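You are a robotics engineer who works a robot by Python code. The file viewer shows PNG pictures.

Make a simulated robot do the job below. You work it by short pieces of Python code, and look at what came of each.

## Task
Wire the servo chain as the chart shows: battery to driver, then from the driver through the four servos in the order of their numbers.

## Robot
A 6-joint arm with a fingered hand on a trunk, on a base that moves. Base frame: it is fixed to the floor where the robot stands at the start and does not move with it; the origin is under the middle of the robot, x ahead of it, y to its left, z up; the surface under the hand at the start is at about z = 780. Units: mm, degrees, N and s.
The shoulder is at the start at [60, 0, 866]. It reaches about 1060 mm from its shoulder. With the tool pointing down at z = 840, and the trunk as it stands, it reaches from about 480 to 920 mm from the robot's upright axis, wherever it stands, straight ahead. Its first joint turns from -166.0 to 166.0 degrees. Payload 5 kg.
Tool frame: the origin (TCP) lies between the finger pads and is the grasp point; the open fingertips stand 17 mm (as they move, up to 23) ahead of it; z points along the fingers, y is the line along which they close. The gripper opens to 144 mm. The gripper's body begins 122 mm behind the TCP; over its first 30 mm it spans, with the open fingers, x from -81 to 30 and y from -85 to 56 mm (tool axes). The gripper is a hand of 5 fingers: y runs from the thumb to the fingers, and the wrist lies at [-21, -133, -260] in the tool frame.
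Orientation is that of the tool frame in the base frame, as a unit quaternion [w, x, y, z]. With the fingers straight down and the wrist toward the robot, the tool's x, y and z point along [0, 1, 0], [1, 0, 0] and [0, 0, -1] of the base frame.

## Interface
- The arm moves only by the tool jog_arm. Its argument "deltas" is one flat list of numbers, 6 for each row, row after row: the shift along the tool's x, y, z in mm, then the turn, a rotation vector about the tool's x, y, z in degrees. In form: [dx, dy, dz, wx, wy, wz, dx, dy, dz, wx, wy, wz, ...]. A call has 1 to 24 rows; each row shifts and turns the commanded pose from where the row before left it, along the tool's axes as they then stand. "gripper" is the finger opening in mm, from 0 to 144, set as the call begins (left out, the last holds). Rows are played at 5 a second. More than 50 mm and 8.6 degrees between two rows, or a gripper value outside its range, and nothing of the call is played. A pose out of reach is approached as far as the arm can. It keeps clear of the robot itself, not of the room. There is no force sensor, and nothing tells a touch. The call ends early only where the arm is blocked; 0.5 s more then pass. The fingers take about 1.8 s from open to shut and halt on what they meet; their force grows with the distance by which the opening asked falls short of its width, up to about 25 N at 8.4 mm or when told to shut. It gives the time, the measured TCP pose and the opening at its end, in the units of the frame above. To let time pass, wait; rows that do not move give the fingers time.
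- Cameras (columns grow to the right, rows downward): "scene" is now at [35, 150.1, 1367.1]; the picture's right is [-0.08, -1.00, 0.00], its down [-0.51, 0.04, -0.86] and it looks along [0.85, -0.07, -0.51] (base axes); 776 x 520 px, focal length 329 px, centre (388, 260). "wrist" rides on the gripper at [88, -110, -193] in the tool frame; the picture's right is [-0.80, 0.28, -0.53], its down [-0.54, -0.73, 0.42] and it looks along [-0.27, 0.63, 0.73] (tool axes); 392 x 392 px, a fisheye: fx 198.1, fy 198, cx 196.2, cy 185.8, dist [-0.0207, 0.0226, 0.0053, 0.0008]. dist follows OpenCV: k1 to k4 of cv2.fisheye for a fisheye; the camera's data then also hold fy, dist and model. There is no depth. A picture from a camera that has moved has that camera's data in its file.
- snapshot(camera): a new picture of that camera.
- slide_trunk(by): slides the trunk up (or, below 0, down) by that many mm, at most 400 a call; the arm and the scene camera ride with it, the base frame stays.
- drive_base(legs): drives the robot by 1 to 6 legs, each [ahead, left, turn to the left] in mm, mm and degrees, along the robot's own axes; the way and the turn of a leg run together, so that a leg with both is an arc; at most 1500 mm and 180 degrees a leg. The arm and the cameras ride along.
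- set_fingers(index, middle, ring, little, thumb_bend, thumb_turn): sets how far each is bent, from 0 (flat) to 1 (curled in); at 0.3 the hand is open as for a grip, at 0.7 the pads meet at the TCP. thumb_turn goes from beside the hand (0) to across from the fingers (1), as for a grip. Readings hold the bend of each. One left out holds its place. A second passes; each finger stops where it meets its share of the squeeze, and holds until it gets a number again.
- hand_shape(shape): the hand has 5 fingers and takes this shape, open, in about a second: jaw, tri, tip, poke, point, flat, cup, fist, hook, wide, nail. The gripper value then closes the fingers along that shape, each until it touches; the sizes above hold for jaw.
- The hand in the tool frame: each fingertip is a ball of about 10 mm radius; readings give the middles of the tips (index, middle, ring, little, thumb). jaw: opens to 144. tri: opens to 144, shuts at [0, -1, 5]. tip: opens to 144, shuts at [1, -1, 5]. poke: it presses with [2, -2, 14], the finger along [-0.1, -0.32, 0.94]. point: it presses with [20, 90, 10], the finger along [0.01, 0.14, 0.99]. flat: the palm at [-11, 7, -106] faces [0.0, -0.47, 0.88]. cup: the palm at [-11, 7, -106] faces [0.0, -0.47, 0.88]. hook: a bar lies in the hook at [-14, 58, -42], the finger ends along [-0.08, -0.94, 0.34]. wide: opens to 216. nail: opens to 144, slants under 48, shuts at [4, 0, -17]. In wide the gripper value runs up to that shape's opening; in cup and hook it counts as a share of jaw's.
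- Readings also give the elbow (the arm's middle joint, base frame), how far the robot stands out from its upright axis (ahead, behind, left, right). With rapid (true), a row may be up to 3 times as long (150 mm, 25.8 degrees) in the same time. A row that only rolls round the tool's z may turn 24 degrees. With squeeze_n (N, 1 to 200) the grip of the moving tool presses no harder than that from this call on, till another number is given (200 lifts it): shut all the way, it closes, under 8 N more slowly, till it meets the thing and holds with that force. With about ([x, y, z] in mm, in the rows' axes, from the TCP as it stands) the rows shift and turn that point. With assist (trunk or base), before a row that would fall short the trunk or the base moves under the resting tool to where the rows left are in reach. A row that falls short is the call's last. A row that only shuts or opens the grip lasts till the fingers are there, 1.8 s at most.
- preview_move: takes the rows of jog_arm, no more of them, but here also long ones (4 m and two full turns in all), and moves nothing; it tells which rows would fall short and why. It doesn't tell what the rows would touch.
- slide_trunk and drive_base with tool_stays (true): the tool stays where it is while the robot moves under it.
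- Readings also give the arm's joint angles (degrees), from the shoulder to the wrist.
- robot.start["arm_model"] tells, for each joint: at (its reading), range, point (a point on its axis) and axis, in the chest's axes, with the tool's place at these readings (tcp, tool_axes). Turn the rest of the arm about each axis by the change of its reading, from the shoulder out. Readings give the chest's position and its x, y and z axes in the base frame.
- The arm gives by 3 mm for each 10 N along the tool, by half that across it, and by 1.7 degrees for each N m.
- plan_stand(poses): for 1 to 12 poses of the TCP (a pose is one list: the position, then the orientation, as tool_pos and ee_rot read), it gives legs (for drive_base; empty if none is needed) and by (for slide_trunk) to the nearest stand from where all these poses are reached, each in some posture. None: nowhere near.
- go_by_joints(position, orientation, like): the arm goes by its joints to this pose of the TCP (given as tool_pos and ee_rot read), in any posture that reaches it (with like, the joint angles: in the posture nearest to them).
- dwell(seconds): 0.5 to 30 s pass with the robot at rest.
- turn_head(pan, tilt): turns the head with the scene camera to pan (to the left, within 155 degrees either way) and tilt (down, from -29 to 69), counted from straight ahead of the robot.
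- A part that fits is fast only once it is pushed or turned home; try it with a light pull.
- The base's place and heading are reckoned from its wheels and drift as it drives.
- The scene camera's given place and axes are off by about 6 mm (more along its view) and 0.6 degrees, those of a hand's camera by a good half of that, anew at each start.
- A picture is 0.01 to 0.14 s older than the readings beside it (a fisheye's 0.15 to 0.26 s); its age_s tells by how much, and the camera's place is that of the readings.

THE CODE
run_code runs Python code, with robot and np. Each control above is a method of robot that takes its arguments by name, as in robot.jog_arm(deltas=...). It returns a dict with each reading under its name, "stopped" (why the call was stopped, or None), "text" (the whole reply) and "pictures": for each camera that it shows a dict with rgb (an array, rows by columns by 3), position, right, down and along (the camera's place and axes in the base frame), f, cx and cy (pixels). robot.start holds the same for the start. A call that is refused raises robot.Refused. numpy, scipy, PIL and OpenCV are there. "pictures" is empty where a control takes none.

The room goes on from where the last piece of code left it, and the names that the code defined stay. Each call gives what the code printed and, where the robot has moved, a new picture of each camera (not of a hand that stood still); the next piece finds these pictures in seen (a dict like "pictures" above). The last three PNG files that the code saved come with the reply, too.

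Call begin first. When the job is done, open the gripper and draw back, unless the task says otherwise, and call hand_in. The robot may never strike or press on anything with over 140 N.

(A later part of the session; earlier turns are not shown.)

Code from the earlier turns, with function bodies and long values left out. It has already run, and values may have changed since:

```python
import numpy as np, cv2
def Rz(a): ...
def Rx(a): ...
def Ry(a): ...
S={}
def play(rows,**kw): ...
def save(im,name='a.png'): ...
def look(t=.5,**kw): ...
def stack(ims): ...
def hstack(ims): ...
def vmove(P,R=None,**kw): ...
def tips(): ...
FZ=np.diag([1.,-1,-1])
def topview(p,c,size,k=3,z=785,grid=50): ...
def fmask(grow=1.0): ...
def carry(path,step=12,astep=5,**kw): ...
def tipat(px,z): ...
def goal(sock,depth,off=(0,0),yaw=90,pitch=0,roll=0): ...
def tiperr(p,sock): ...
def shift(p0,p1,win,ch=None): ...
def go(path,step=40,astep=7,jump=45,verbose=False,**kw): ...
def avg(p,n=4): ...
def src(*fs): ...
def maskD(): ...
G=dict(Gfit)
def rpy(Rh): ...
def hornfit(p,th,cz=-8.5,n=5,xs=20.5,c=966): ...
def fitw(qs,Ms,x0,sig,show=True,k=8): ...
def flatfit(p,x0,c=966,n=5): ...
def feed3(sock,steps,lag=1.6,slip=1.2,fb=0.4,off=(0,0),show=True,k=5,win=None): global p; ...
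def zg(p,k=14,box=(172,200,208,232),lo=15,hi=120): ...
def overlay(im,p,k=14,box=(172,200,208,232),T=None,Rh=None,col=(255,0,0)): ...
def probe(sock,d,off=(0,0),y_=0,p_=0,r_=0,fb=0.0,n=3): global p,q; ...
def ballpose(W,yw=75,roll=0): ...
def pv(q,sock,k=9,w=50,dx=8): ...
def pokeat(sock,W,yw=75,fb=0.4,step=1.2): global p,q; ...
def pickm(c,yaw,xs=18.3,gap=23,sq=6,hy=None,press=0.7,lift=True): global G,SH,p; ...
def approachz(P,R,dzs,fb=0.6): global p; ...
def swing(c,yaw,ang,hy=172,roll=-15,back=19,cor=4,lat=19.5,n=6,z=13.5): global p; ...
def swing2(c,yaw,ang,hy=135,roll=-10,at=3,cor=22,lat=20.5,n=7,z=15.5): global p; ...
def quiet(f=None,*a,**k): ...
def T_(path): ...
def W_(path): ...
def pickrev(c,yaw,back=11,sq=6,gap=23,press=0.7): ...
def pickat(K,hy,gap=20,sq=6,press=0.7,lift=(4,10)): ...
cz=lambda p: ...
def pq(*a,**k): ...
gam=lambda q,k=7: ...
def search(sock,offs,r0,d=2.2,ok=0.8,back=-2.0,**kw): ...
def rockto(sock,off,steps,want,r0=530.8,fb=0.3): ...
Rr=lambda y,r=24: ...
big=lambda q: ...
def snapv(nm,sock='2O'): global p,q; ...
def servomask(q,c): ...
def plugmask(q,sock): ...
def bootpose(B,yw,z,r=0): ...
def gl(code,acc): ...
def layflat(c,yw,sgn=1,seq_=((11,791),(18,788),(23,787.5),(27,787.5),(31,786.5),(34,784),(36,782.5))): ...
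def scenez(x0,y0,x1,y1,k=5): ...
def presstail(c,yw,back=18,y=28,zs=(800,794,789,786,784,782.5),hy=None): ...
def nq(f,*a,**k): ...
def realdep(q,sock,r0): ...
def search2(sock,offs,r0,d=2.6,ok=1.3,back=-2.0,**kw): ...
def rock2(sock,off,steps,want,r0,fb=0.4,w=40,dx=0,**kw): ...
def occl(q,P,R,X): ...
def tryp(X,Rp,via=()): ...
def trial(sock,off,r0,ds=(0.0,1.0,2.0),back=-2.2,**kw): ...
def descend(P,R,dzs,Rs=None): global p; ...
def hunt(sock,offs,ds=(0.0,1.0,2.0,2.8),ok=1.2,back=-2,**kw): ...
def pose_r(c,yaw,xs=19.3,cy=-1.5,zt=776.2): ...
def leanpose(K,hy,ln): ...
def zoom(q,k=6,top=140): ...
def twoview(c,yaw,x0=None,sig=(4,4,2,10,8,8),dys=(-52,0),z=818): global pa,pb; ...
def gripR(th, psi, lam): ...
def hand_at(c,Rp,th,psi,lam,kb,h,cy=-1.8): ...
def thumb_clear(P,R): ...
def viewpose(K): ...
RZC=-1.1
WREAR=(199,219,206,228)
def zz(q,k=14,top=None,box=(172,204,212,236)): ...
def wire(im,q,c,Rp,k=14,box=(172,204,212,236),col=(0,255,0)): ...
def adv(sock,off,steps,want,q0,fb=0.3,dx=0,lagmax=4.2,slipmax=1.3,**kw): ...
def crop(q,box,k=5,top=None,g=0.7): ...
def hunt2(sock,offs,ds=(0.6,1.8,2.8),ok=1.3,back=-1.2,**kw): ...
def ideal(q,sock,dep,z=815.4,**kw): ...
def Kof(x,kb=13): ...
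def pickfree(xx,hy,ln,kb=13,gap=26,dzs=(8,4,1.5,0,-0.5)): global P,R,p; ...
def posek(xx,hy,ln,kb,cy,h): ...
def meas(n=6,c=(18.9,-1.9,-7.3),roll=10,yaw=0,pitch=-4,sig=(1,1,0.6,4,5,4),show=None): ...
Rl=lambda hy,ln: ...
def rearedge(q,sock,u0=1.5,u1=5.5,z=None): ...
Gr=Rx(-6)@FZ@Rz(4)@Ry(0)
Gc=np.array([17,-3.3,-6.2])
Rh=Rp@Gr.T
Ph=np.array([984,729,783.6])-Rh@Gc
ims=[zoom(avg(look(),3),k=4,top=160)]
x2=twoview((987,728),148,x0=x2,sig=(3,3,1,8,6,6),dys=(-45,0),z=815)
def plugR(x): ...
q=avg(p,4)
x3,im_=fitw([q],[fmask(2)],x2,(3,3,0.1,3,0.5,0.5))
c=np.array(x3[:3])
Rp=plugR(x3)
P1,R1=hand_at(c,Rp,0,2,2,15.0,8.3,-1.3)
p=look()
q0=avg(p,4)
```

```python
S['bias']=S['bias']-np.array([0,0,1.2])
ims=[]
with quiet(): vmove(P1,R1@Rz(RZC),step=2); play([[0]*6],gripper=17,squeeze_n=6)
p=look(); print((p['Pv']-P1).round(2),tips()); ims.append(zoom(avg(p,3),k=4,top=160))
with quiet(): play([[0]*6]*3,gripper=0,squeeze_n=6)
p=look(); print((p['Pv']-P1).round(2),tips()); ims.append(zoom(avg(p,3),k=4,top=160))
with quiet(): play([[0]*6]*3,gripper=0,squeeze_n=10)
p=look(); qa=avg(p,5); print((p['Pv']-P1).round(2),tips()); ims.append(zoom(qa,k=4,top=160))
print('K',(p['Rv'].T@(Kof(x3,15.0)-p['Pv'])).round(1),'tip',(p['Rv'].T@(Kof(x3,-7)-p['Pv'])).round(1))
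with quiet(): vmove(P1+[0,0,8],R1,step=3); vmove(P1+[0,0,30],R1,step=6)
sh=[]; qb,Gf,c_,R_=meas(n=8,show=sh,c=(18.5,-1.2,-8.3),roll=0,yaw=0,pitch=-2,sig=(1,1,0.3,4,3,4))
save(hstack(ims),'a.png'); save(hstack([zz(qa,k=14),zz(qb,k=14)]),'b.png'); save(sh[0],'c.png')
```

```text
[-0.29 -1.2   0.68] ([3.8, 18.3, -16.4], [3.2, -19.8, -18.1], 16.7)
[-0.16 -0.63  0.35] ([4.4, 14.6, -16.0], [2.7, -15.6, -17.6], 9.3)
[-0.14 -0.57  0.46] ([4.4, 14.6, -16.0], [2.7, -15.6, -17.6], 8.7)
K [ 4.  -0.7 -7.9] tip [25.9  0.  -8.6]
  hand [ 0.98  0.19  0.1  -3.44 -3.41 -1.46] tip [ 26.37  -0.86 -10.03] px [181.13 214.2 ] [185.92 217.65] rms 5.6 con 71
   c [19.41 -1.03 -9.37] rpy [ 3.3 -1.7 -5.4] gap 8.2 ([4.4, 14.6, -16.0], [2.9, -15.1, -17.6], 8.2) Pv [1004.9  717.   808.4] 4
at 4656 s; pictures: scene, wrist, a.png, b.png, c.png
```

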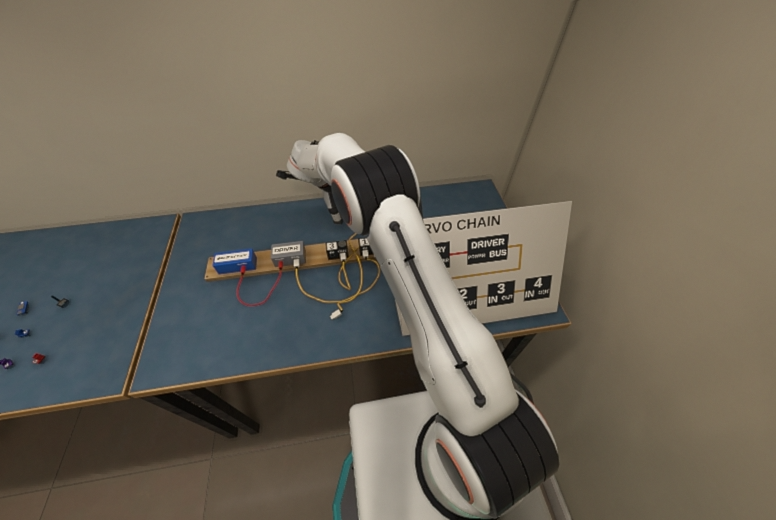

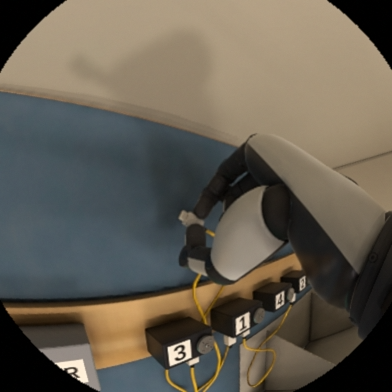

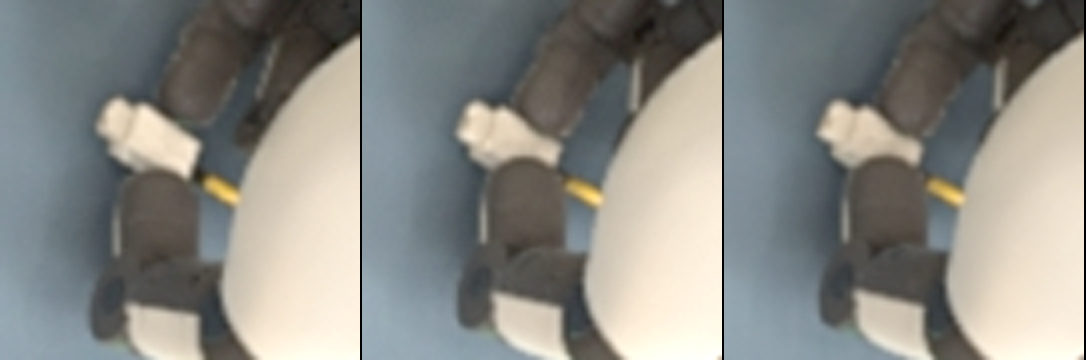

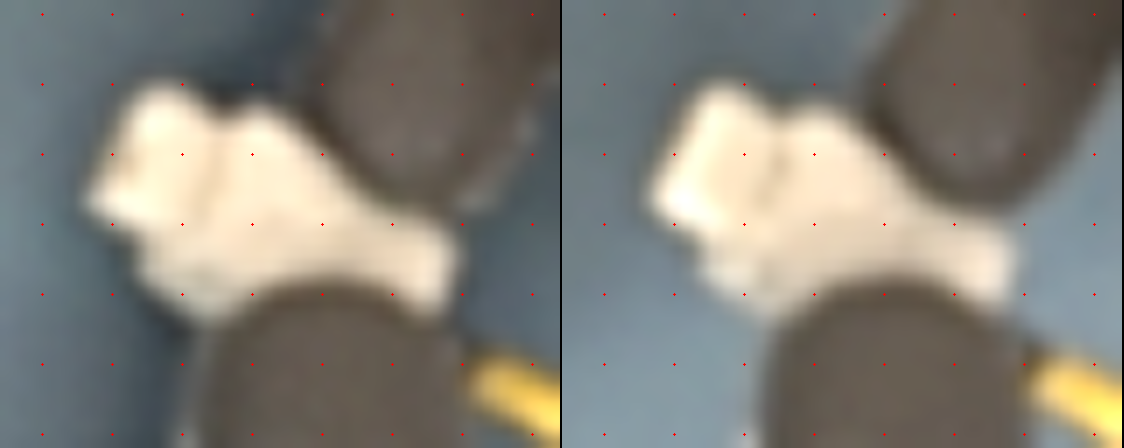

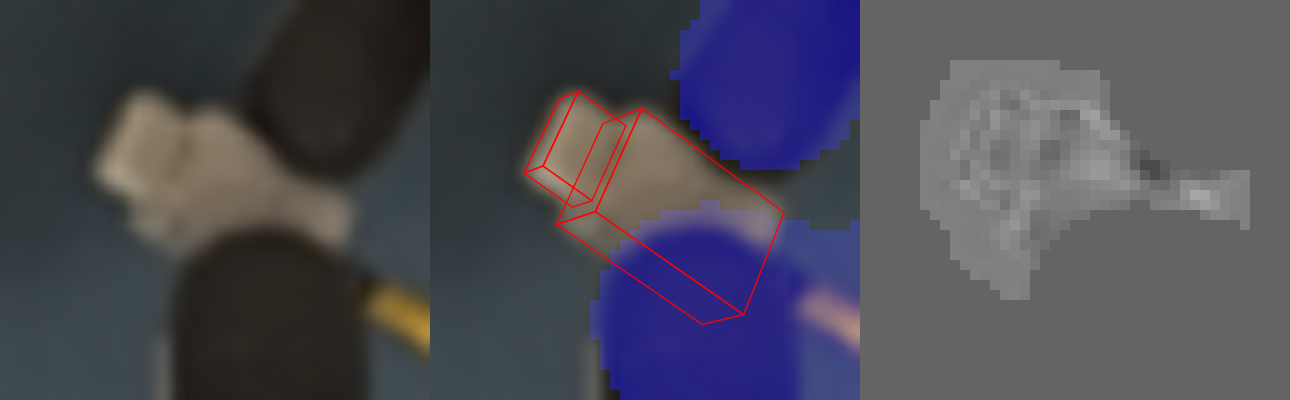

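```python
G['T']=np.array([25.9,0.0,-8.6]); G['R']=Rx(-0.5)@FZ@Rz(-1.2)@Ry(-1.8)
Pg,Rg=goal('4I',-14,off=(0,-0.8))
path=[((1015,700,850),Rl(140,8)),((1050,655,888),Rl(125,4)),((1100,600,890),Rl(105,3)),((1135,560,885),Rl(92,2)),(Pg+[0,10,50],Rg),(Pg+[0,0,25],Rg)]
print(W_([(np.array(a,float)-S['bias'],b) for a,b in path+[(Pg,Rg)]]))
with quiet(): ok=carry(path[:4],step=10,astep=3)
p=look(); S['bias']=p['Pv']-S['cmd'][0]; print(ok,S['bias'],p['nf'])
if ok:
    with quiet(): ok=carry(path[4:],step=6,astep=2)
    p=look(); S['bias']=p['Pv']-S['cmd'][0]
if ok: ok=descend(Pg,Rg@Rz(RZC),(14,6,2,0))
sh=[]; qe,Gf,c_,R_=meas(n=8,show=sh,c=(18.9,-0.2,-8.4),roll=0,yaw=-1,pitch=-2,sig=(1,1,0.3,4,3,4))
print(shift(qb,qe,(176,208,186,222)),shift(qb,qe,WREAR))
save(hstack([zz(qb,k=14),zz(qe,k=14)]),'b.png')
```

```text
(False, 0.0, {'board': (16, 'knuckles'), 'chart': (-3, 'knuckles')})
True [  3.08207573 -11.45512895   5.61319783] 4
14 [ 0.04 -0.54  0.56] [-0.17 -0.07 -1.32] 2 7.7
6 [ 0.44 -0.1  -0.85] [-0.12 -0.02 -1.44] 1 7.7
2 [-0.07 -0.32  0.35] [-0.27  0.02 -1.41] 1 7.7
0 [ 0.21  0.36 -0.42] [-0.17  0.01 -1.42] 1 7.7
  hand [ 0.9   1.39 -0.28 -0.59 -3.08  1.64] tip [26.76 -2.1  -9.6 ] px [180.28 215.05] [185.19 218.31] rms 3.8 con 31
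   c [19.79 -2.02 -8.98] rpy [ 0.7  0.6 -5.1] gap 7.7 ([3.8, 14.6, -14.9], [2.6, -14.3, -18.5], 7.7) Pv [1141.7  528.3  807. ] 1
[-0.55238801  1.32104087] [-0.37004131 -0.14585589]
at 4673 s; pictures: scene, wrist, b.png
```

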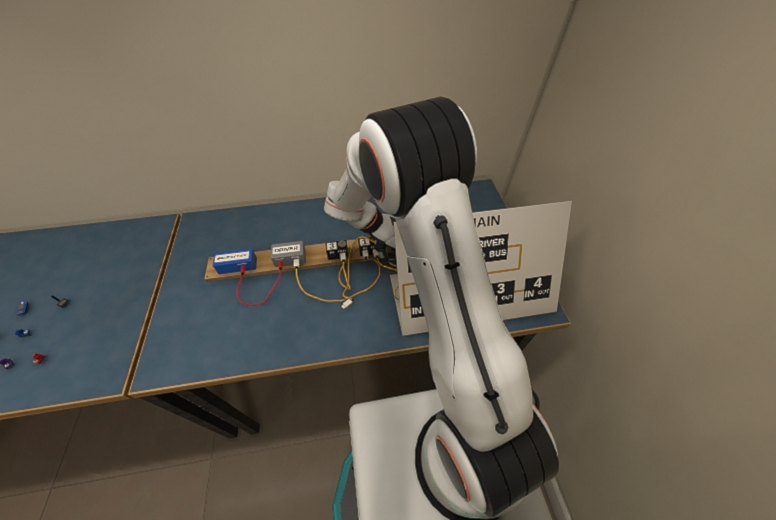

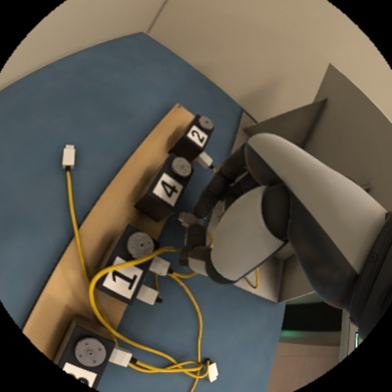

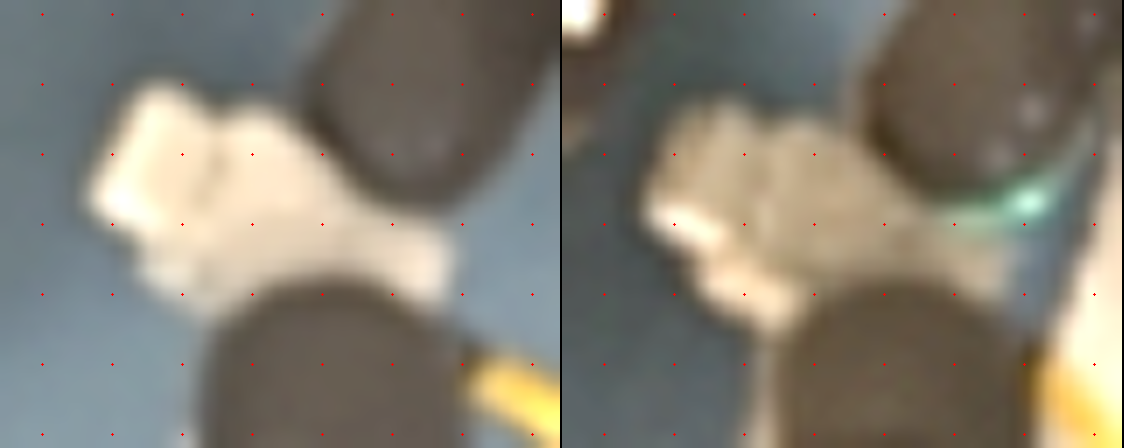

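```python
for d in (-14,-10,-7,-4,0,3):
    a,b=goal('4I',d,off=(0,-0.8)); print(d,W_([(a-S['bias'],b)]))
ref=qe; seq=[]; S['off']=(0,-0.8); S['kw']={}
with quiet(): e=probe('4I',-8,off=(0,-0.8),fb=0.5,n=1)
q=avg(seq[-1],6)
im=q['rgb'].astype(float); save(cv2.resize((255*(im/200).clip(0,1)**0.7).astype(np.uint8)[170:392,50:300],None,fx=4,fy=4,interpolation=cv2.INTER_CUBIC),'d.png')
src(scenez)
s=robot.snapshot(camera='scene')['pictures']['scene']['rgb']; save(cv2.resize(s[210:350,280:440],None,fx=6,fy=6,interpolation=cv2.INTER_CUBIC),'e.png')
```

```text
-14 (False, 0.0, {'board': (13, 'knuckles'), 'chart': (1, 'knuckles')})
-10 (False, 0.0, {'board': (10, 'knuckles'), 'chart': (5, 'knuckles')})
-7 (True, 0.0, {'board': (7, 'knuckles'), 'chart': (8, 'knuckles')})
-4 (False, 0.0, {'board': (5, 'knuckles'), 'chart': (11, 'knuckles')})
0 (False, 0.0, {'board': (2, 'knuckles'), 'chart': (15, 'knuckles')})
3 (False, 0.0, {'board': (0, 'knuckles'), 'chart': (18, 'knuckles')})
def scenez (x0, y0, x1, y1, k=5) :
    sc=robot.snapshot(camera='scene')['pictures']['scene']['rgb']; return cv2.resize(sc[(y0:y1,x0:x1)],None,fx=k,fy=k,interpolation=cv2.INTER_CUBIC)
at 4675 s; pictures: scene, wrist, d.png, e.png
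```

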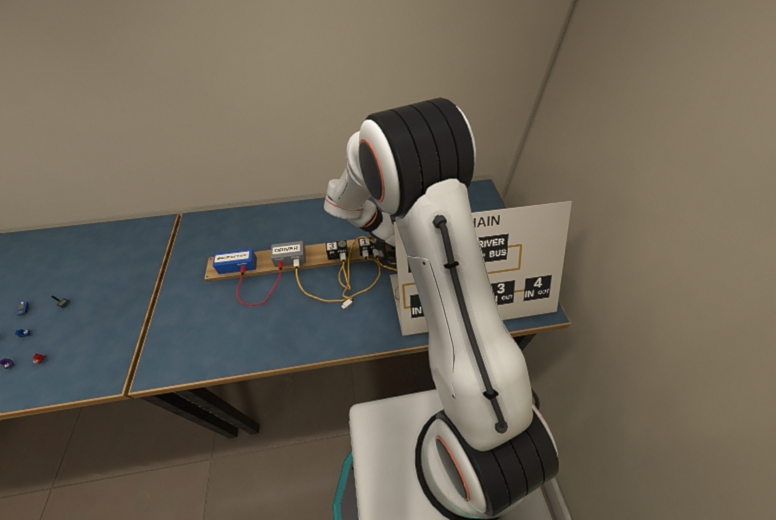

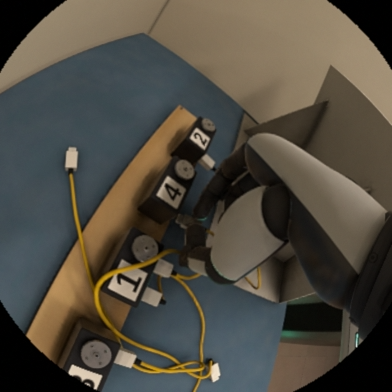

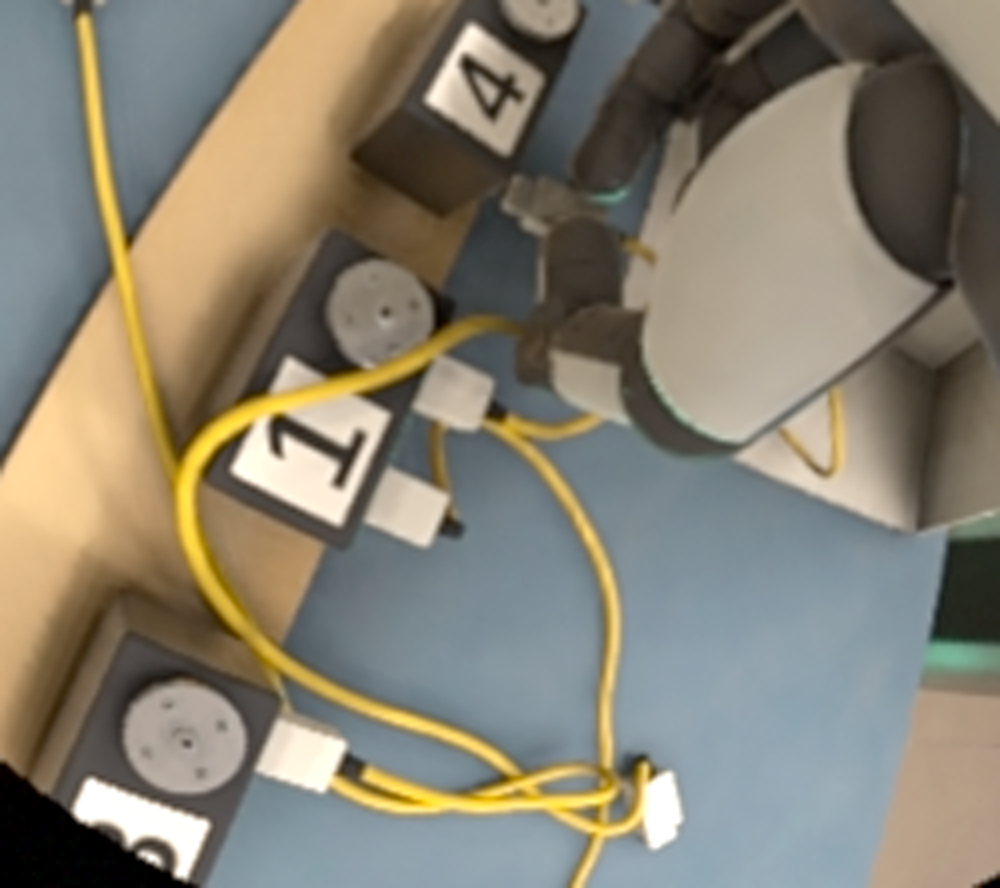

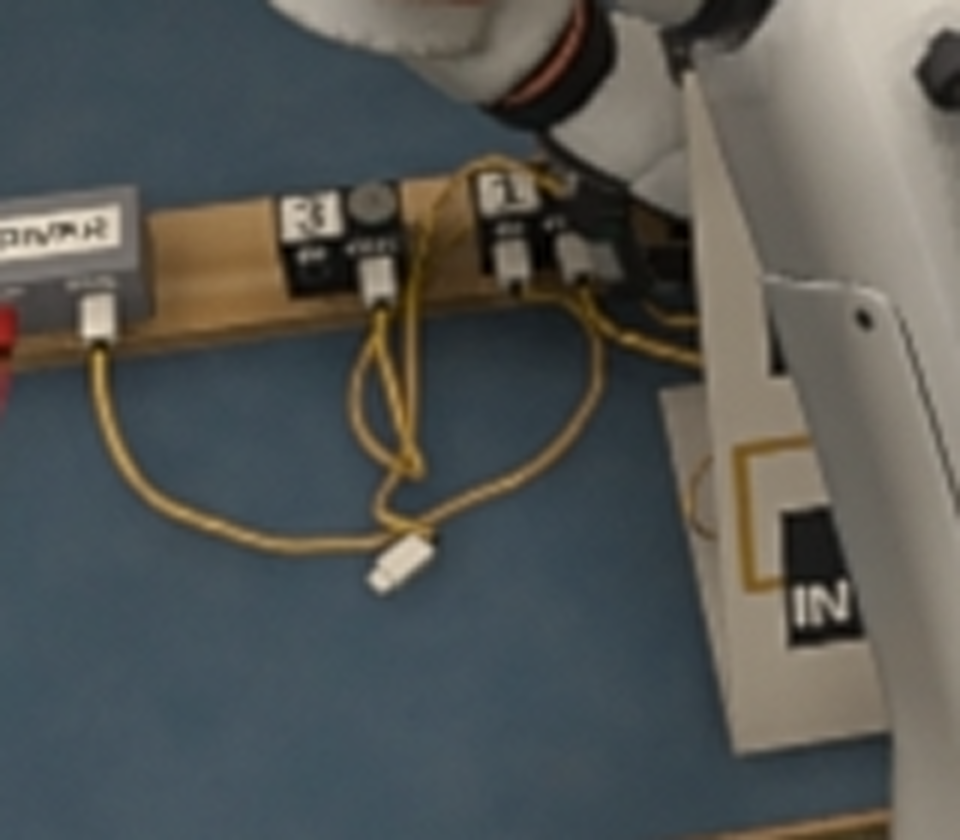

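```python
G['T']=np.array(tipat((180.28,215.05),-7.7)); print(G['T']); G['R']=Rx(-0.5)@FZ@Rz(0.8)@Ry(-0.3)
WBOOT=(199,217,207,228)
def step(sock,d,off,q0=None,fb=0.4,n=4,ims=None,**kw):
    with quiet(): e=probe(sock,d,off=off,fb=fb,n=1,**kw)
    q=avg(seq[-1],n); s='%.1f tip %s rear %.2f'%(d,e.round(1),rearedge(q,sock,*S.get('ru',(1.5,5.5))))
    b_=np.zeros(2)
    if q0 is not None:
        b_=shift(q0,q,WBOOT); s+=' b %s real %.2f'%(b_.round(2),e[1]-1.15*(b_@[0.88,0.47]))
    print(s,tips())
    if ims is not None: ims.append(pv(q,sock,dx=0,w=36,k=7))
    return e,q,b_
off=(0,-0.7)
for d in (-5,-3,-2,-1.5): e,q0,_=step('4I',d,off,fb=0.6)
ims=[]
for d in (-0.3,0.7,1.6,2.4):
    e,q,b_=step('4I',d,off,q0,ims=ims)
    if np.hypot(*b_)>0.45: break
save(hstack(ims),'a.png'); save(hstack([zz(q0,k=12),zz(q,k=12)]),'b.png')
```

```text
[26.13659844 -0.99749506 -7.7       ]
-5.0 tip [ 0.9 -5.5 -1. ] rear 535.12 ([5.6, 14.0, -15.8], [3.0, -15.8, -17.7], 7.8)
-3.0 tip [-1.  -4.1 -1. ] rear 536.25 ([5.6, 14.0, -15.8], [3.1, -15.0, -18.4], 7.8)
-2.0 tip [-0.6 -2.5  0.4] rear 541.38 ([4.2, 13.7, -16.0], [2.8, -15.8, -18.4], 7.5)
-1.5 tip [-0.3 -1.8 -0.5] rear 542.12 ([4.2, 13.7, -16.0], [2.8, -15.8, -18.4], 7.5)
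-0.3 tip [ 0.6 -0.5 -1.5] rear 539.38 b [-0.04  0.05] real -0.46 ([4.2, 13.7, -16.0], [2.8, -15.8, -18.4], 7.5)
0.7 tip [ 0.9  0.3 -0.2] rear 538.75 b [0.05 0.02] real 0.19 ([4.2, 13.7, -16.0], [2.8, -15.8, -18.4], 7.5)
1.6 tip [ 0.7  0.9 -0.7] rear 539.88 b [ 0.1  -0.03] real 0.81 ([4.2, 13.7, -16.0], [2.8, -15.8, -18.4], 7.5)
2.4 tip [-0.4  1.7 -0.9] rear 540.38 b [ 0.14 -0.03] real 1.57 ([4.2, 13.7, -16.0], [2.8, -15.8, -18.4], 7.5)
at 4684 s; pictures: scene, wrist, a.png, b.png
```

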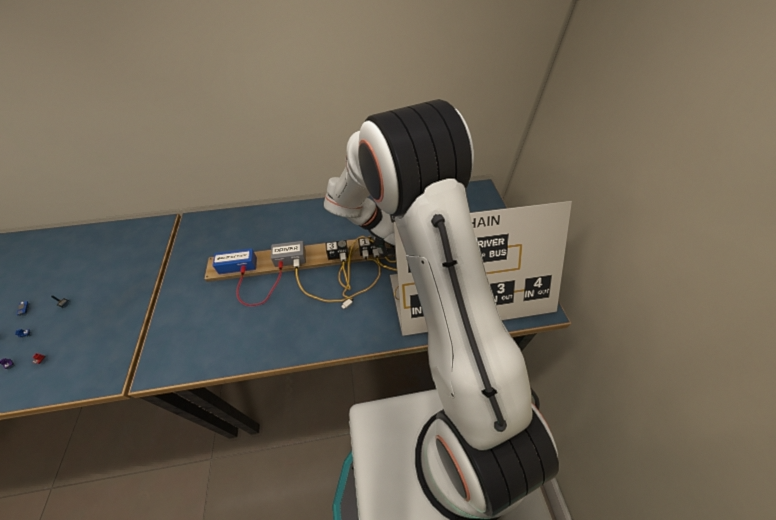

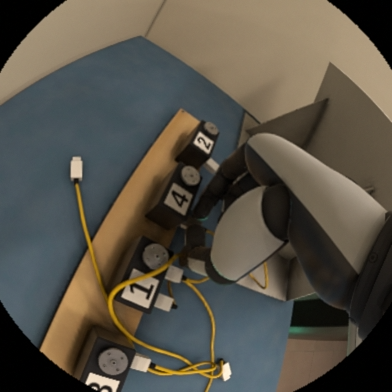

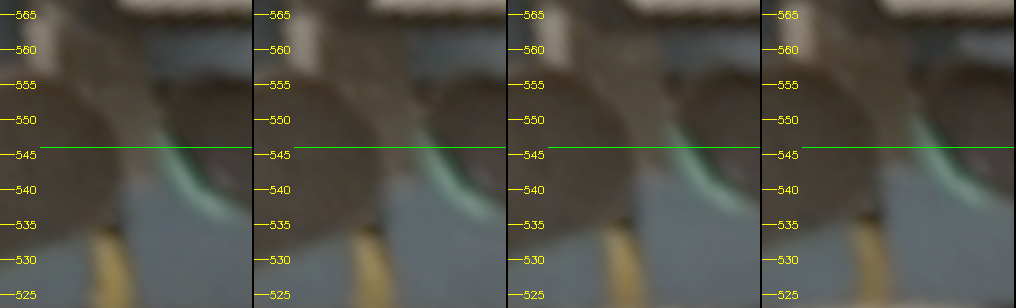

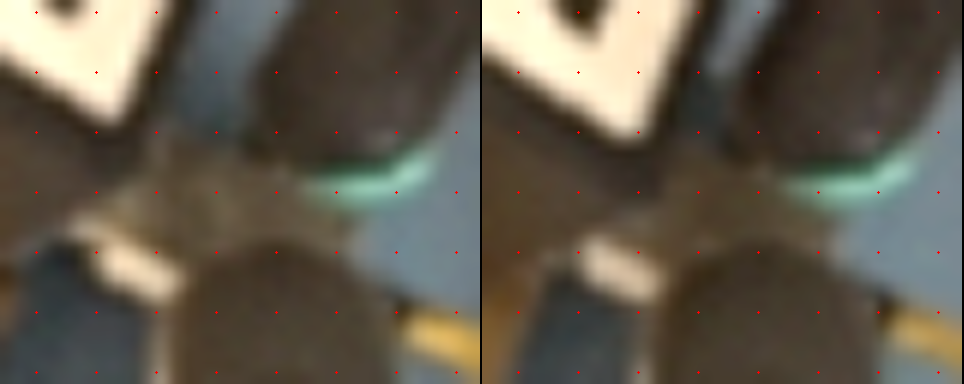

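```python
WBOOT=(204,226,212,235)
print(shift(q0,q,WBOOT))
ims=[]
for d in (3.1,3.8):
    e,q,b_=step('4I',d,off,q0,ims=ims)
    if np.hypot(*b_)>1.0: break
save(hstack(ims),'a.png'); save(hstack([zz(q0,k=12),zz(q,k=12)]),'b.png')
```

```text
[0.07705467 0.10676172]
3.1 tip [-0.2  2.6 -0.5] rear 546.62 b [0.16 0.37] real 2.21 ([4.2, 12.9, -15.7], [2.8, -15.8, -18.4], 7.3)
3.8 tip [ 0.   3.6 -0.3] rear 541.88 b [ 0.45 -0.23] real 3.28 ([4.2, 12.9, -15.7], [2.8, -15.8, -18.4], 7.3)
at 4687 s; pictures: scene, wrist, a.png, b.png
```

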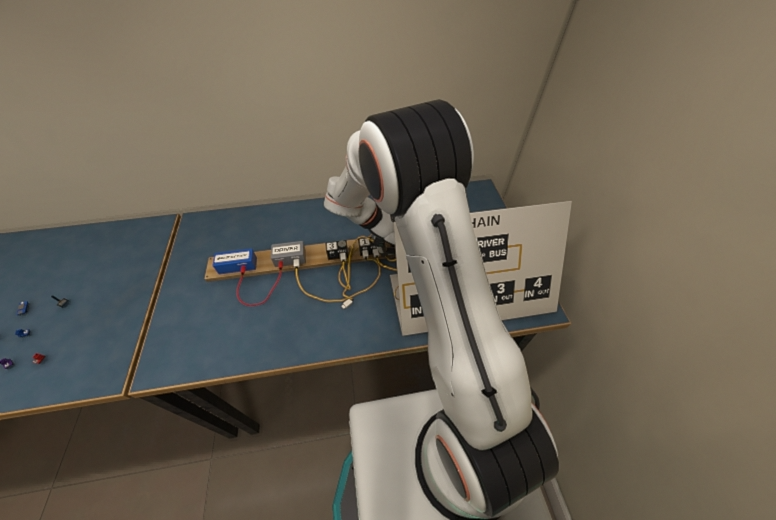

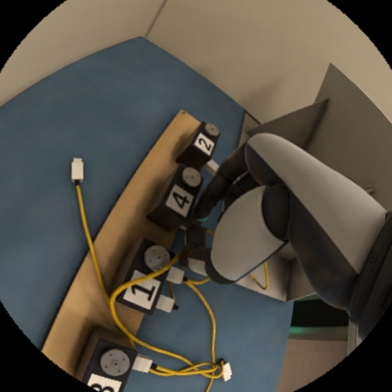

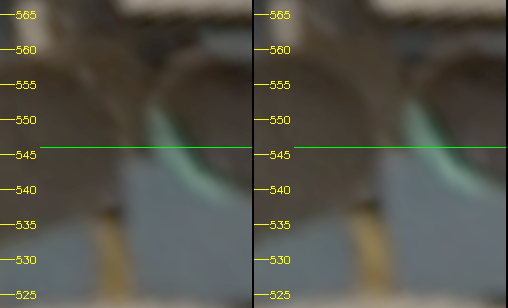

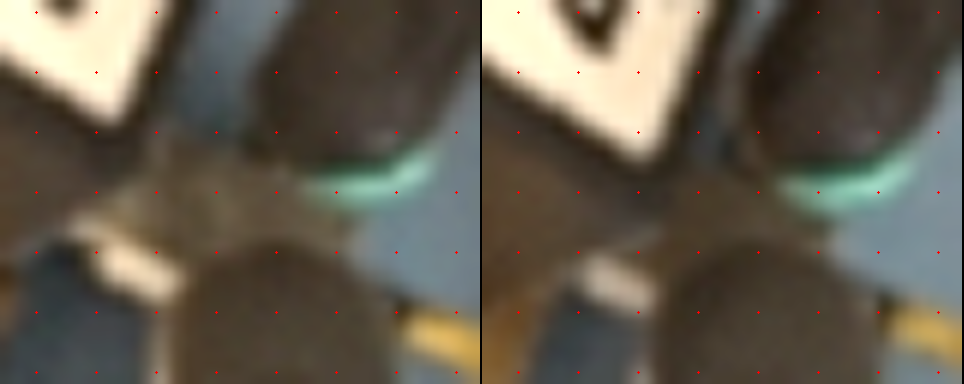

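```python
e,q1,b_=step('4I',4.4,off,q0)
ims=[zz(q1,k=9,top=90)]
with quiet(): play([[0]*6]*2,gripper=0,squeeze_n=4)
p=look(); q=avg(p,4); print(tiperr(p,'4I').round(1),shift(q1,q,WBOOT).round(2),tips()); ims.append(zz(q,k=9,top=90))
with quiet(): play([[0]*6]*2,gripper=12.5,squeeze_n=4)
p=look(); q=avg(p,4); b_=shift(q1,q,WBOOT); print(tiperr(p,'4I').round(1),b_.round(2),tips()); ims.append(zz(q,k=9,top=90))
if np.hypot(*b_)<1.5:
    with quiet(): play([[0]*6]*2,gripper=16.5,squeeze_n=4)
    p=look(); q=avg(p,4); b_=shift(q1,q,WBOOT); print(tiperr(p,'4I').round(1),b_.round(2),tips()); ims.append(zz(q,k=9,top=90))
qo=q
save(hstack(ims),'b.png'); save(pv(q,'4I',dx=0),'a.png')
```

```text
4.4 tip [ 0.1  3.6 -0.3] rear 542.62 b [0.42 0.1 ] real 3.14 ([4.2, 12.9, -15.7], [2.8, -15.8, -18.4], 7.3)
[ 0.   3.7 -0.3] [ 0.04 -0.13] ([4.2, 12.9, -15.7], [2.8, -15.8, -18.4], 7.5)
[-0.1  3.8 -0.2] [-2.73  3.25] ([3.8, 17.1, -15.8], [2.8, -17.9, -18.3], 12.9)
at 4690 s; pictures: scene, wrist, b.png, a.png
```

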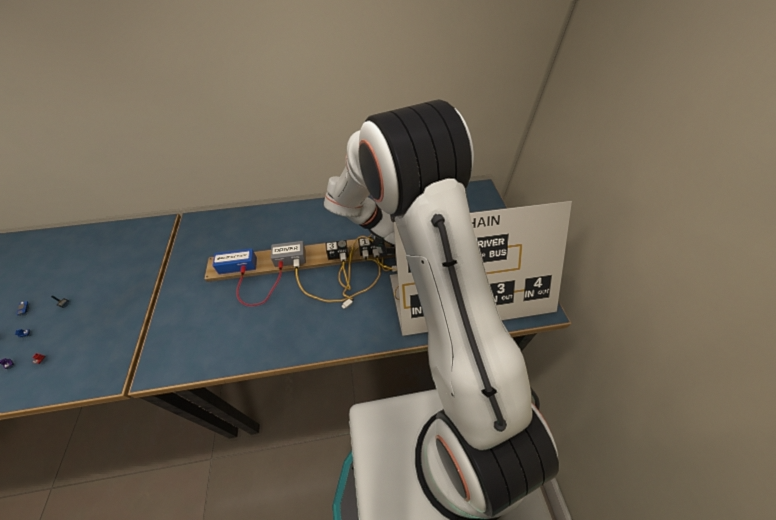

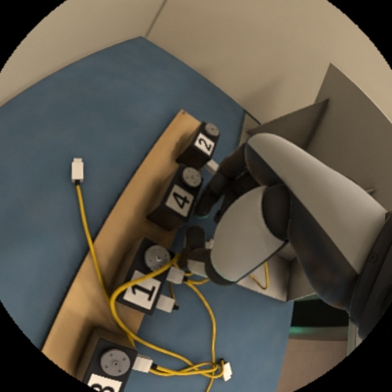

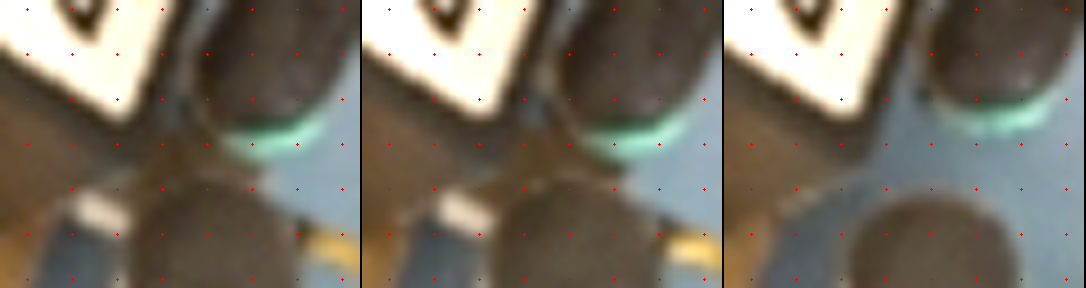

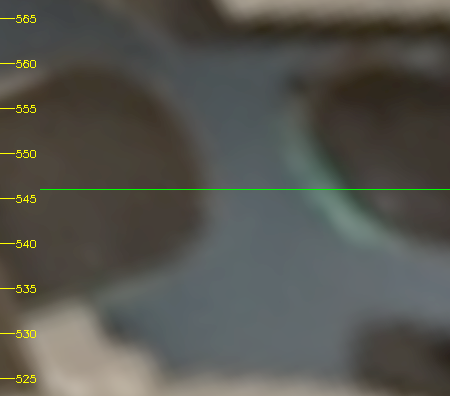

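```python
Pc=S['cmd'][0]+S['bias']; Rc=S['cmd'][1]
with quiet():
    vmove(Pc+[0,2,25],Rc,step=5); vmove(Pc+[0,15,60],Rc,step=8); vmove((1120,575,885),Rl(105,2),step=10,astep=4)
p=look(); q=avg(p,5); S['bias']=p['Pv']-S['cmd'][0]
src(topview)
im=q['rgb'].astype(float); save(cv2.resize((255*(im/200).clip(0,1)**0.7).astype(np.uint8)[170:392,80:330],None,fx=4,fy=4,interpolation=cv2.INTER_CUBIC),'d.png')
save(scenez(280,210,440,350,6),'e.png')
```

```text
def topview (p, c, size, k=3, z=785, grid=50) :
    im=rect(p,(c[0],c[1],z),size,k,ay=(0, -1, 0),gamma=0.8); L204:; u=next(range((int(np.ceil(((c[0]-(size[0]/2))/grid)))*grid),int((c[0]+(size[0]/2))),grid)) else L718; L370:; n=next(range((int(np.ceil(((c[1]-(size[1]/2))/grid)))*grid),int((c[1]+(size[1]/2))),grid)) else L708; y=int((((c[1]+(size[1]/2))-n)*k)); x=int((((u-c[0])+(size[0]/2))*k)); cv2.drawMarker(im,(x,y),(255, 0, 0),cv2.MARKER_CROSS,6,1); if_true ((u%(2*grid))==0) ->L598; goto L370; L598:; if_true ((n%(2*grid))==0) ->L626; goto L370; L626:; cv2.putText(im,('%d,%d'%(u,n)),((x+3),(y-3)),0,0.4,(255, 255, 255),1); goto L370; L708:; goto L204; L718:; return im
at 4695 s; pictures: scene, wrist, d.png, e.png
```

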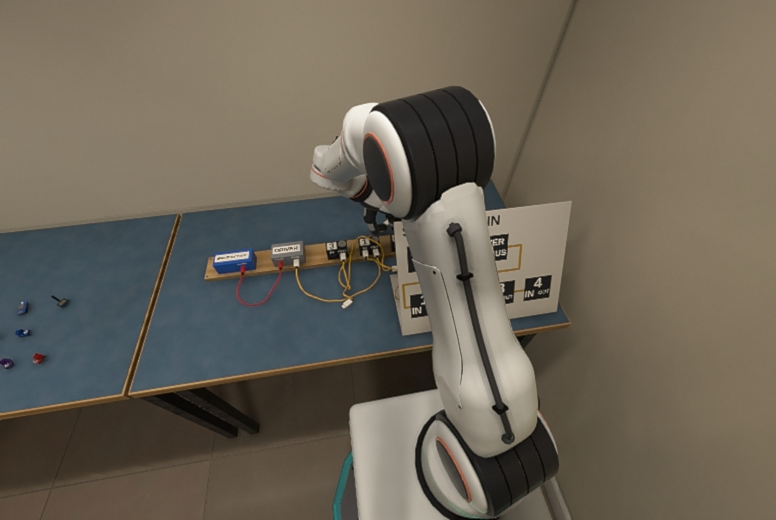

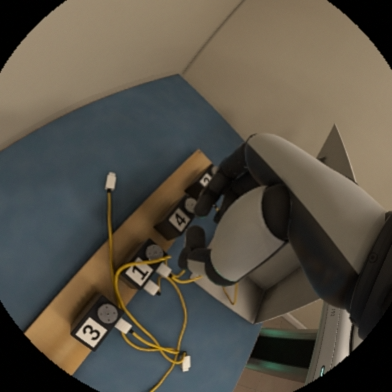

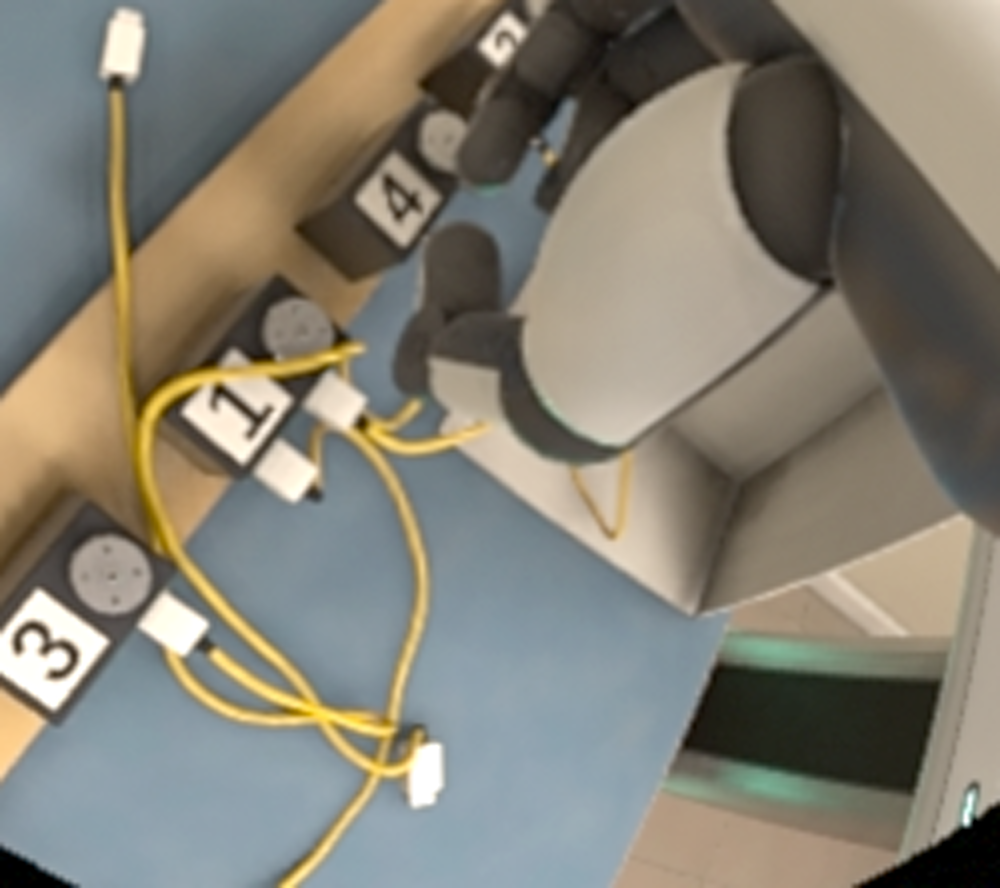

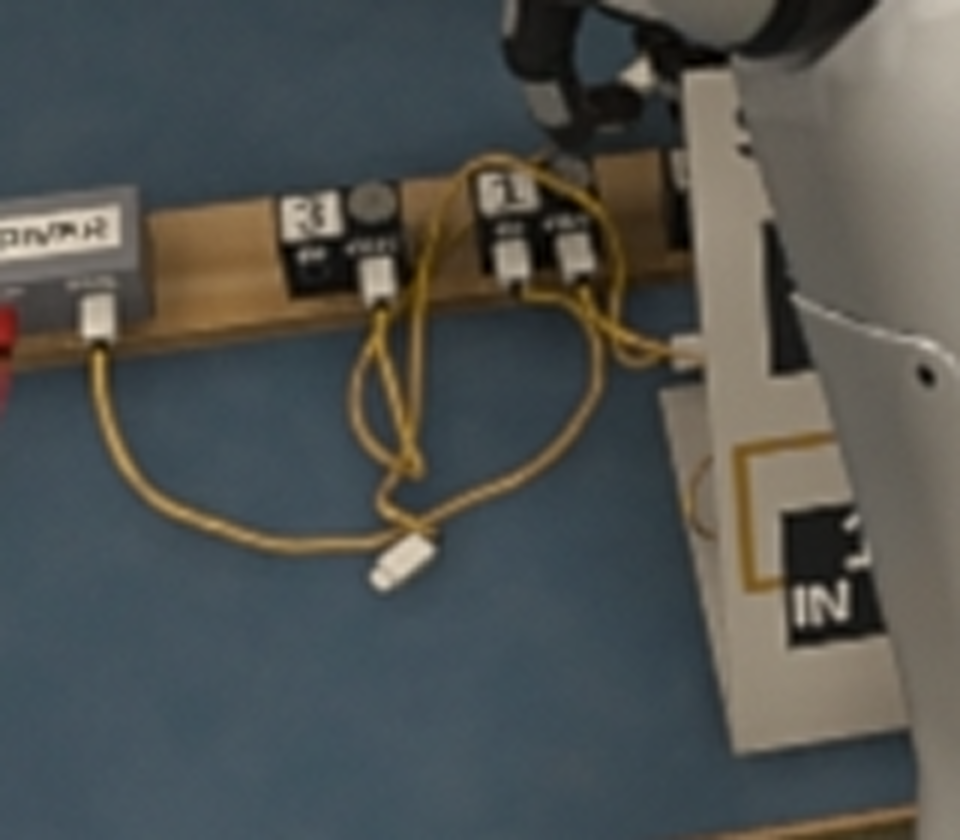

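```python
with quiet():
    ok=go([(np.array((1040,560,900))-S['bias'],Rl(120,0)),(np.array((990,470,890))-S['bias'],Rl(135,0))],step=15,astep=5,gripper=28,squeeze_n=200)
p=look(); S['bias']=p['Pv']-S['cmd'][0]; q=avg(p,4); print(ok,p['nf'],p['Pv'])
save(topview(q,(980,460),(300,240),k=4),'a.png')
src(pickat); src(pickm); src(layflat); src(presstail); src(pickrev)
```

```text
'],(p['Pv']-P).round(1)); cz=<return cv2.resize(p['rgb'][(175:275,140:240)],None,fx=4,fy=4,interpolation=cv2.INTER_CUBIC)>; ims=[cz(p)]; BEFORE_WITH; quiet(); vmove((P+(0, 0, 3)),R,step=3); None(None,None); L550:; z0=(cur()[0][2]-S['cmd'][0][2]); L618:<(1.5, 0.3, -0.7, -1.7)>; dz=next((1.5, 0.3, -0.7, -1.7)) else L908; BEFORE_WITH; quiet(); vmove((P+[0,0,dz]),R,step=1.5); p=look(); None(None,None); L716:; lag=((cur()[0][2]-S['cmd'][0][2])-z0); print(dz,(p['Pv']-P).round(2),('lag %.2f'%lag),p['nf']); if_true (dz<=(-press+0.01)) ->L888; goto L618; L888:; if_true (lag>0.9) ->L904; goto L618; L904:; goto L912; L908:; L912:; ims.append(cz(p)); play([([0]*6)],gripper=0,squeeze_n=sq); print('gap',S['r']['finger_gap']); BEFORE_WITH; quiet(); L1060:<lift>; l=next(lift) else L1096; rel((0,0,l),step=3); goto L1060; L1096:; p=look(); None(None,None); L1136:; print('gap',S['r']['finger_gap']); ims.append(cz(p)); save(hstack(ims),'a.png'); return p; PUSH_EXC_INFO; WITH_EXCEPT_START; if_true ? ->L1290; RERAISE; L1290:; POP_EXCEPT; goto L382; POP_EXCEPT; RERAISE; PUSH_EXC_INFO; WITH_EXCEPT_START; if_true ? ->L1326; RERAISE; L1326:; POP_EXCEPT; goto L550; POP_EXCEPT; RERAISE; PUSH_EXC_INFO; WITH_EXCEPT_START; if_true ? ->L1362; RERAISE; L1362:; POP_EXCEPT; goto L716; POP_EXCEPT; RERAISE; PUSH_EXC_INFO; WITH_EXCEPT_START; if_true ? ->L1398; RERAISE; L1398:; POP_EXCEPT; goto L1136; POP_EXCEPT; RERAISE
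def pickm (c, yaw, xs=18.3, gap=23, sq=6, hy=None, press=0.7, lift=True) :
    SH=[]; pose_=<if_none hy ->L24; goto L32; L24:<hy>; L32:<(yaw-1.5)>; R=hy((yaw-1.5)); a=np.radians(yaw); K=(np.array((c[0],c[1],783.1))-((xs-4.5)*np.array((np.cos(a),np.sin(a),0)))); return ((K-(R@np.array((4.5, -1.0, -7.8)))),R)>; _=pose_(c,yaw); P=_0; R=_1; vmove((P+(0, 0, 25)),R,step=10,astep=4,gripper=gap,squeeze_n=200); p=look(); S['bias']=(p['Pv']-S['cmd'][0]); vmove((P+(0, 0, 10)),R,step=5); p=st('pre'); S['bias']=(p['Pv']-S['cmd'][0]); print('nf',p['nf']); _=fit_table([p],c,yaw,[fmask(2)],D=DIM,show=SH); c=_0; yaw=_1; _=pose_(c,yaw); P=_0; R=_1; vmove((P+(0, 0, 3)),R,step=3); z0=(cur()[0][2]-S['cmd'][0][2]); L494:<(1.5, 0.3, -0.7, -1.7, -2.7)>; dz=next((1.5, 0.3, -0.7, -1.7, -2.7)) else L764; vmove((P+(0,0,dz)),R,step=1.5); p=look(); lag=((cur()[0][2]-S['cmd'][0][2])-z0); print(dz,(p['Pv']-P).round(2),('lag %.2f'%lag),p['nf']); if_true (dz<=(-press+0.01)) ->L744; goto L494; L744:; if_true (lag>0.9) ->L760; goto L494; L760:; goto L768; L764:; L768:; _=fit_table([p],c,yaw,[fmask(2)],D=DIM,show=False); c=_0; yaw=_1; print('before shut',(p['Rv'].T@(c-p['Pv'])).round(2)); play([([0]*6)],gripper=0,squeeze_n=sq); p=st('shut'); _=fit_table([p],c,yaw,[fmask(1.5)],D=DIM,show=SH); c=_0; yaw=_1; G=setgrip(p,c,yaw,13,DIM); G['M']=fmask(1.8); print('grip',G['c'].round(2),rpy(G['R']).round(1)); fit_hand(p,G,G['M']); if_false lift ->L1506; rel((0, 0, 4),step=2); rel((0, 0, 12),step=4); p=st('up'); fit_hand(avg(p,3),G,G['M'],show=SH); L1506:; save(stack(SH[-2:None]),'f.png'); return held(5)
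def layflat (c, yw, sgn=1, seq_=((11, 791), (18, 788), (23, 787.5), (27, 787.5), (31, 786.5), (34, 784), (36, 782.5))) :
    a=np.radians(yw); cb=(np.array(c[None:2])-(11*np.array([np.cos(a),np.sin(a)]))); R=yawR(yw); f=<return (np.array([cb[0],cb[1],z])+(R@np.array([-3.0,(-sgn*y),0])))>; ims=[]; if_true check([((f(11,815)-S['bias']),R),((f(11,785)-S['bias']),R),((f(36,783)-S['bias']),R)],False) ->L426; return None; L426:; BEFORE_WITH; quiet(); vmove(f(11,815),R,step=10,astep=5,gripper=40); p=look(); S['bias']=(p['Pv']-S['cmd'][0]); None(None,None); L572:; L576:<seq_>; _=next(seq_) else L856; y=_0; z=_1; BEFORE_WITH; quiet(); if_false (y>11) ->L650; goto L652; L650:<2>; L652:<5>; f(y,z)(R,2,step=5); p=look(0.5); None(None,None); L696:<vmove>; e=(p['Pv']-f(y,z)); ims.append(cz(p)); if_true (e[2]>1.8) ->L796; goto L576; L796:<vmove>; print('contact',y,z,e.round(1)); vmove; goto L860; L856:; L860:; robot.dwell(seconds=1); BEFORE_WITH; quiet(); vmove(f(y,(z+8)),R,step=2); vmove(f(12,820),R,step=6); p=look(); ims.append(cz(p)); None(None,None); L1084:; if_false (len(ims)>4) ->L1198; goto L1218; L1198:; L1218:<hstack(ims)>; stack([hstack(ims[None:4]),hstack(ims[4:None])])(hstack(ims),'a.png'); return p; PUSH_EXC_INFO; WITH_EXCEPT_START; if_true save ->L1252; RERAISE; L1252:; POP_EXCEPT; goto L572; POP_EXCEPT; RERAISE; PUSH_EXC_INFO; WITH_EXCEPT_START; if_true ? ->L1288; RERAISE; L1288:; POP_EXCEPT; goto L696; POP_EXCEPT; RERAISE; PUSH_EXC_INFO; WITH_EXCEPT_START; if_true ? ->L1324; RERAISE; L1324:; POP_EXCEPT; goto L1084; POP_EXCEPT; RERAISE
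def presstail (c, yw, back=18, y=28, zs=(800, 794, 789, 786, 784, 782.5), hy=None) :
    a=np.radians(yw); cb=(np.array(c[None:2])-(back*np.array([np.cos(a),np.sin(a)]))); if_true hy ->L256; hy; L256:<yw>; R=yawR(yw); f=<return (np.array([cb[0],cb[1],z])+(R@np.array([-3.0,-y,0])))>; ims=[]; if_true check([((f(y,820)-S['bias']),R),((f(y,783)-S['bias']),R)],False) ->L400; return None; L400:; BEFORE_WITH; quiet(); vmove(f(y,820),R,step=10,astep=5,gripper=40); p=look(); S['bias']=(p['Pv']-S['cmd'][0]); None(None,None); L546:; L550:<zs>; z=next(zs) else L806; BEFORE_WITH; quiet(); vmove(f(y,z),R,step=3); p=look(0.5); None(None,None); L650:; e=(p['Pv']-f(y,z)); ims.append(cz(p)); print(z,e.round(1)); if_true (e[2]>1.6) ->L802; goto L550; L802:; goto L810; L806:; L810:; robot.dwell(seconds=2); BEFORE_WITH; quiet(); vmove(f(y,(z+18)),R,step=3); vmove((f(5,828)-(20*R[(None:None,0)])),R,step=6); p=look(); ims.append(cz(p)); None(None,None); L1060:; if_false (len(ims)>4) ->L1174; goto L1194; L1174:; L1194:<hstack(ims)>; stack([hstack(ims[None:4]),hstack(ims[4:None])])(hstack(ims),'a.png'); return p; PUSH_EXC_INFO; WITH_EXCEPT_START; if_true save ->L1228; RERAISE; L1228:; POP_EXCEPT; goto L546; POP_EXCEPT; RERAISE; PUSH_EXC_INFO; WITH_EXCEPT_START; if_true ? ->L1264; RERAISE; L1264:; POP_EXCEPT; goto L650; POP_EXCEPT; RERAISE; PUSH_EXC_INFO; WITH_EXCEPT_START; if_true ? ->L1300; RERAISE; L1300:; POP_EXCEPT; goto L1060; POP_EXCEPT; RERAISE
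def pickrev (c, yaw, back=11, sq=6, gap=23, press=0.7) :
    R=yawR(((yaw+180)-1.5)); a=np.radians(yaw); K=(np.array([c[0],c[1],783.1])-(back*np.array([np.cos(a),np.sin(a),0]))); P=(K-(R@np.array((4.5, -1, -7.8)))); BEFORE_WITH; quiet(); vmove((P+(0, 0, 25)),R,step=10,astep=4,gripper=gap,squeeze_n=200); p=look(); S['bias']=(p['Pv']-S['cmd'][0]); vmove((P+(0, 0, 10)),R,step=5); p=look(); S['bias']=(p['Pv']-S['cmd'][0]); None(None,None); L570:; print('nf',p['nf'],(p['Pv']-P).round(1)); ims=[cv2.resize(p['rgb'][(175:275,140:240)],None,fx=4,fy=4,interpolation=cv2.INTER_CUBIC)]; BEFORE_WITH; quiet(); vmove((P+(0, 0, 3)),R,step=3); None(None,None); L814:; z0=(cur()[0][2]-S['cmd'][0][2]); L882:<(1.5, 0.3, -0.7, -1.7, -2.7)>; dz=next((1.5, 0.3, -0.7, -1.7, -2.7)) else L1172; BEFORE_WITH; quiet(); vmove((P+[0,0,dz]),R,step=1.5); p=look(); None(None,None); L980:; lag=((cur()[0][2]-S['cmd'][0][2])-z0); print(dz,(p['Pv']-P).round(2),('lag %.2f'%lag),p['nf']); if_true (dz<=(-press+0.01)) ->L1152; goto L882; L1152:; if_true (lag>0.9) ->L1168; goto L882; L1168:; goto L1176; L1172:; L1176:; ims.append(cv2.resize(p['rgb'][(175:275,140:240)],None,fx=4,fy=4,interpolation=cv2.INTER_CUBIC)); play([([0]*6)],gripper=0,squeeze_n=sq); print('gap',S['r']['finger_gap']); BEFORE_WITH; quiet(); rel((0, 0, 4),step=2); rel((0, 0, 10),step=4); p=look(); None(None,None); L1478:; print('gap',S['r']['finger_gap']); ims.append(cv2.resize(p['rgb'][(175:275,140:240)],None,fx=4,fy=4,interpolation=cv2.INTER_CUBIC)); save(hstack(ims),'a.png'); return p; PUSH_EXC_INFO; WITH_EXCEPT_START; if_true ? ->L1714; RERAISE; L1714:; POP_EXCEPT; goto L570; POP_EXCEPT; RERAISE; PUSH_EXC_INFO; WITH_EXCEPT_START; if_true ? ->L1750; RERAISE; L1750:; POP_EXCEPT; goto L814; POP_EXCEPT; RERAISE; PUSH_EXC_INFO; WITH_EXCEPT_START;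 if_true ? ->L1786; RERAISE; L1786:; POP_EXCEPT; goto L980; POP_EXCEPT; RERAISE; PUSH_EXC_INFO; WITH_EXCEPT_START; if_true ? ->L1822; RERAISE; L1822:; POP_EXCEPT; goto L1478; POP_EXCEPT; RERAISE
at 4699 s; pictures: scene, wrist, a.png
```

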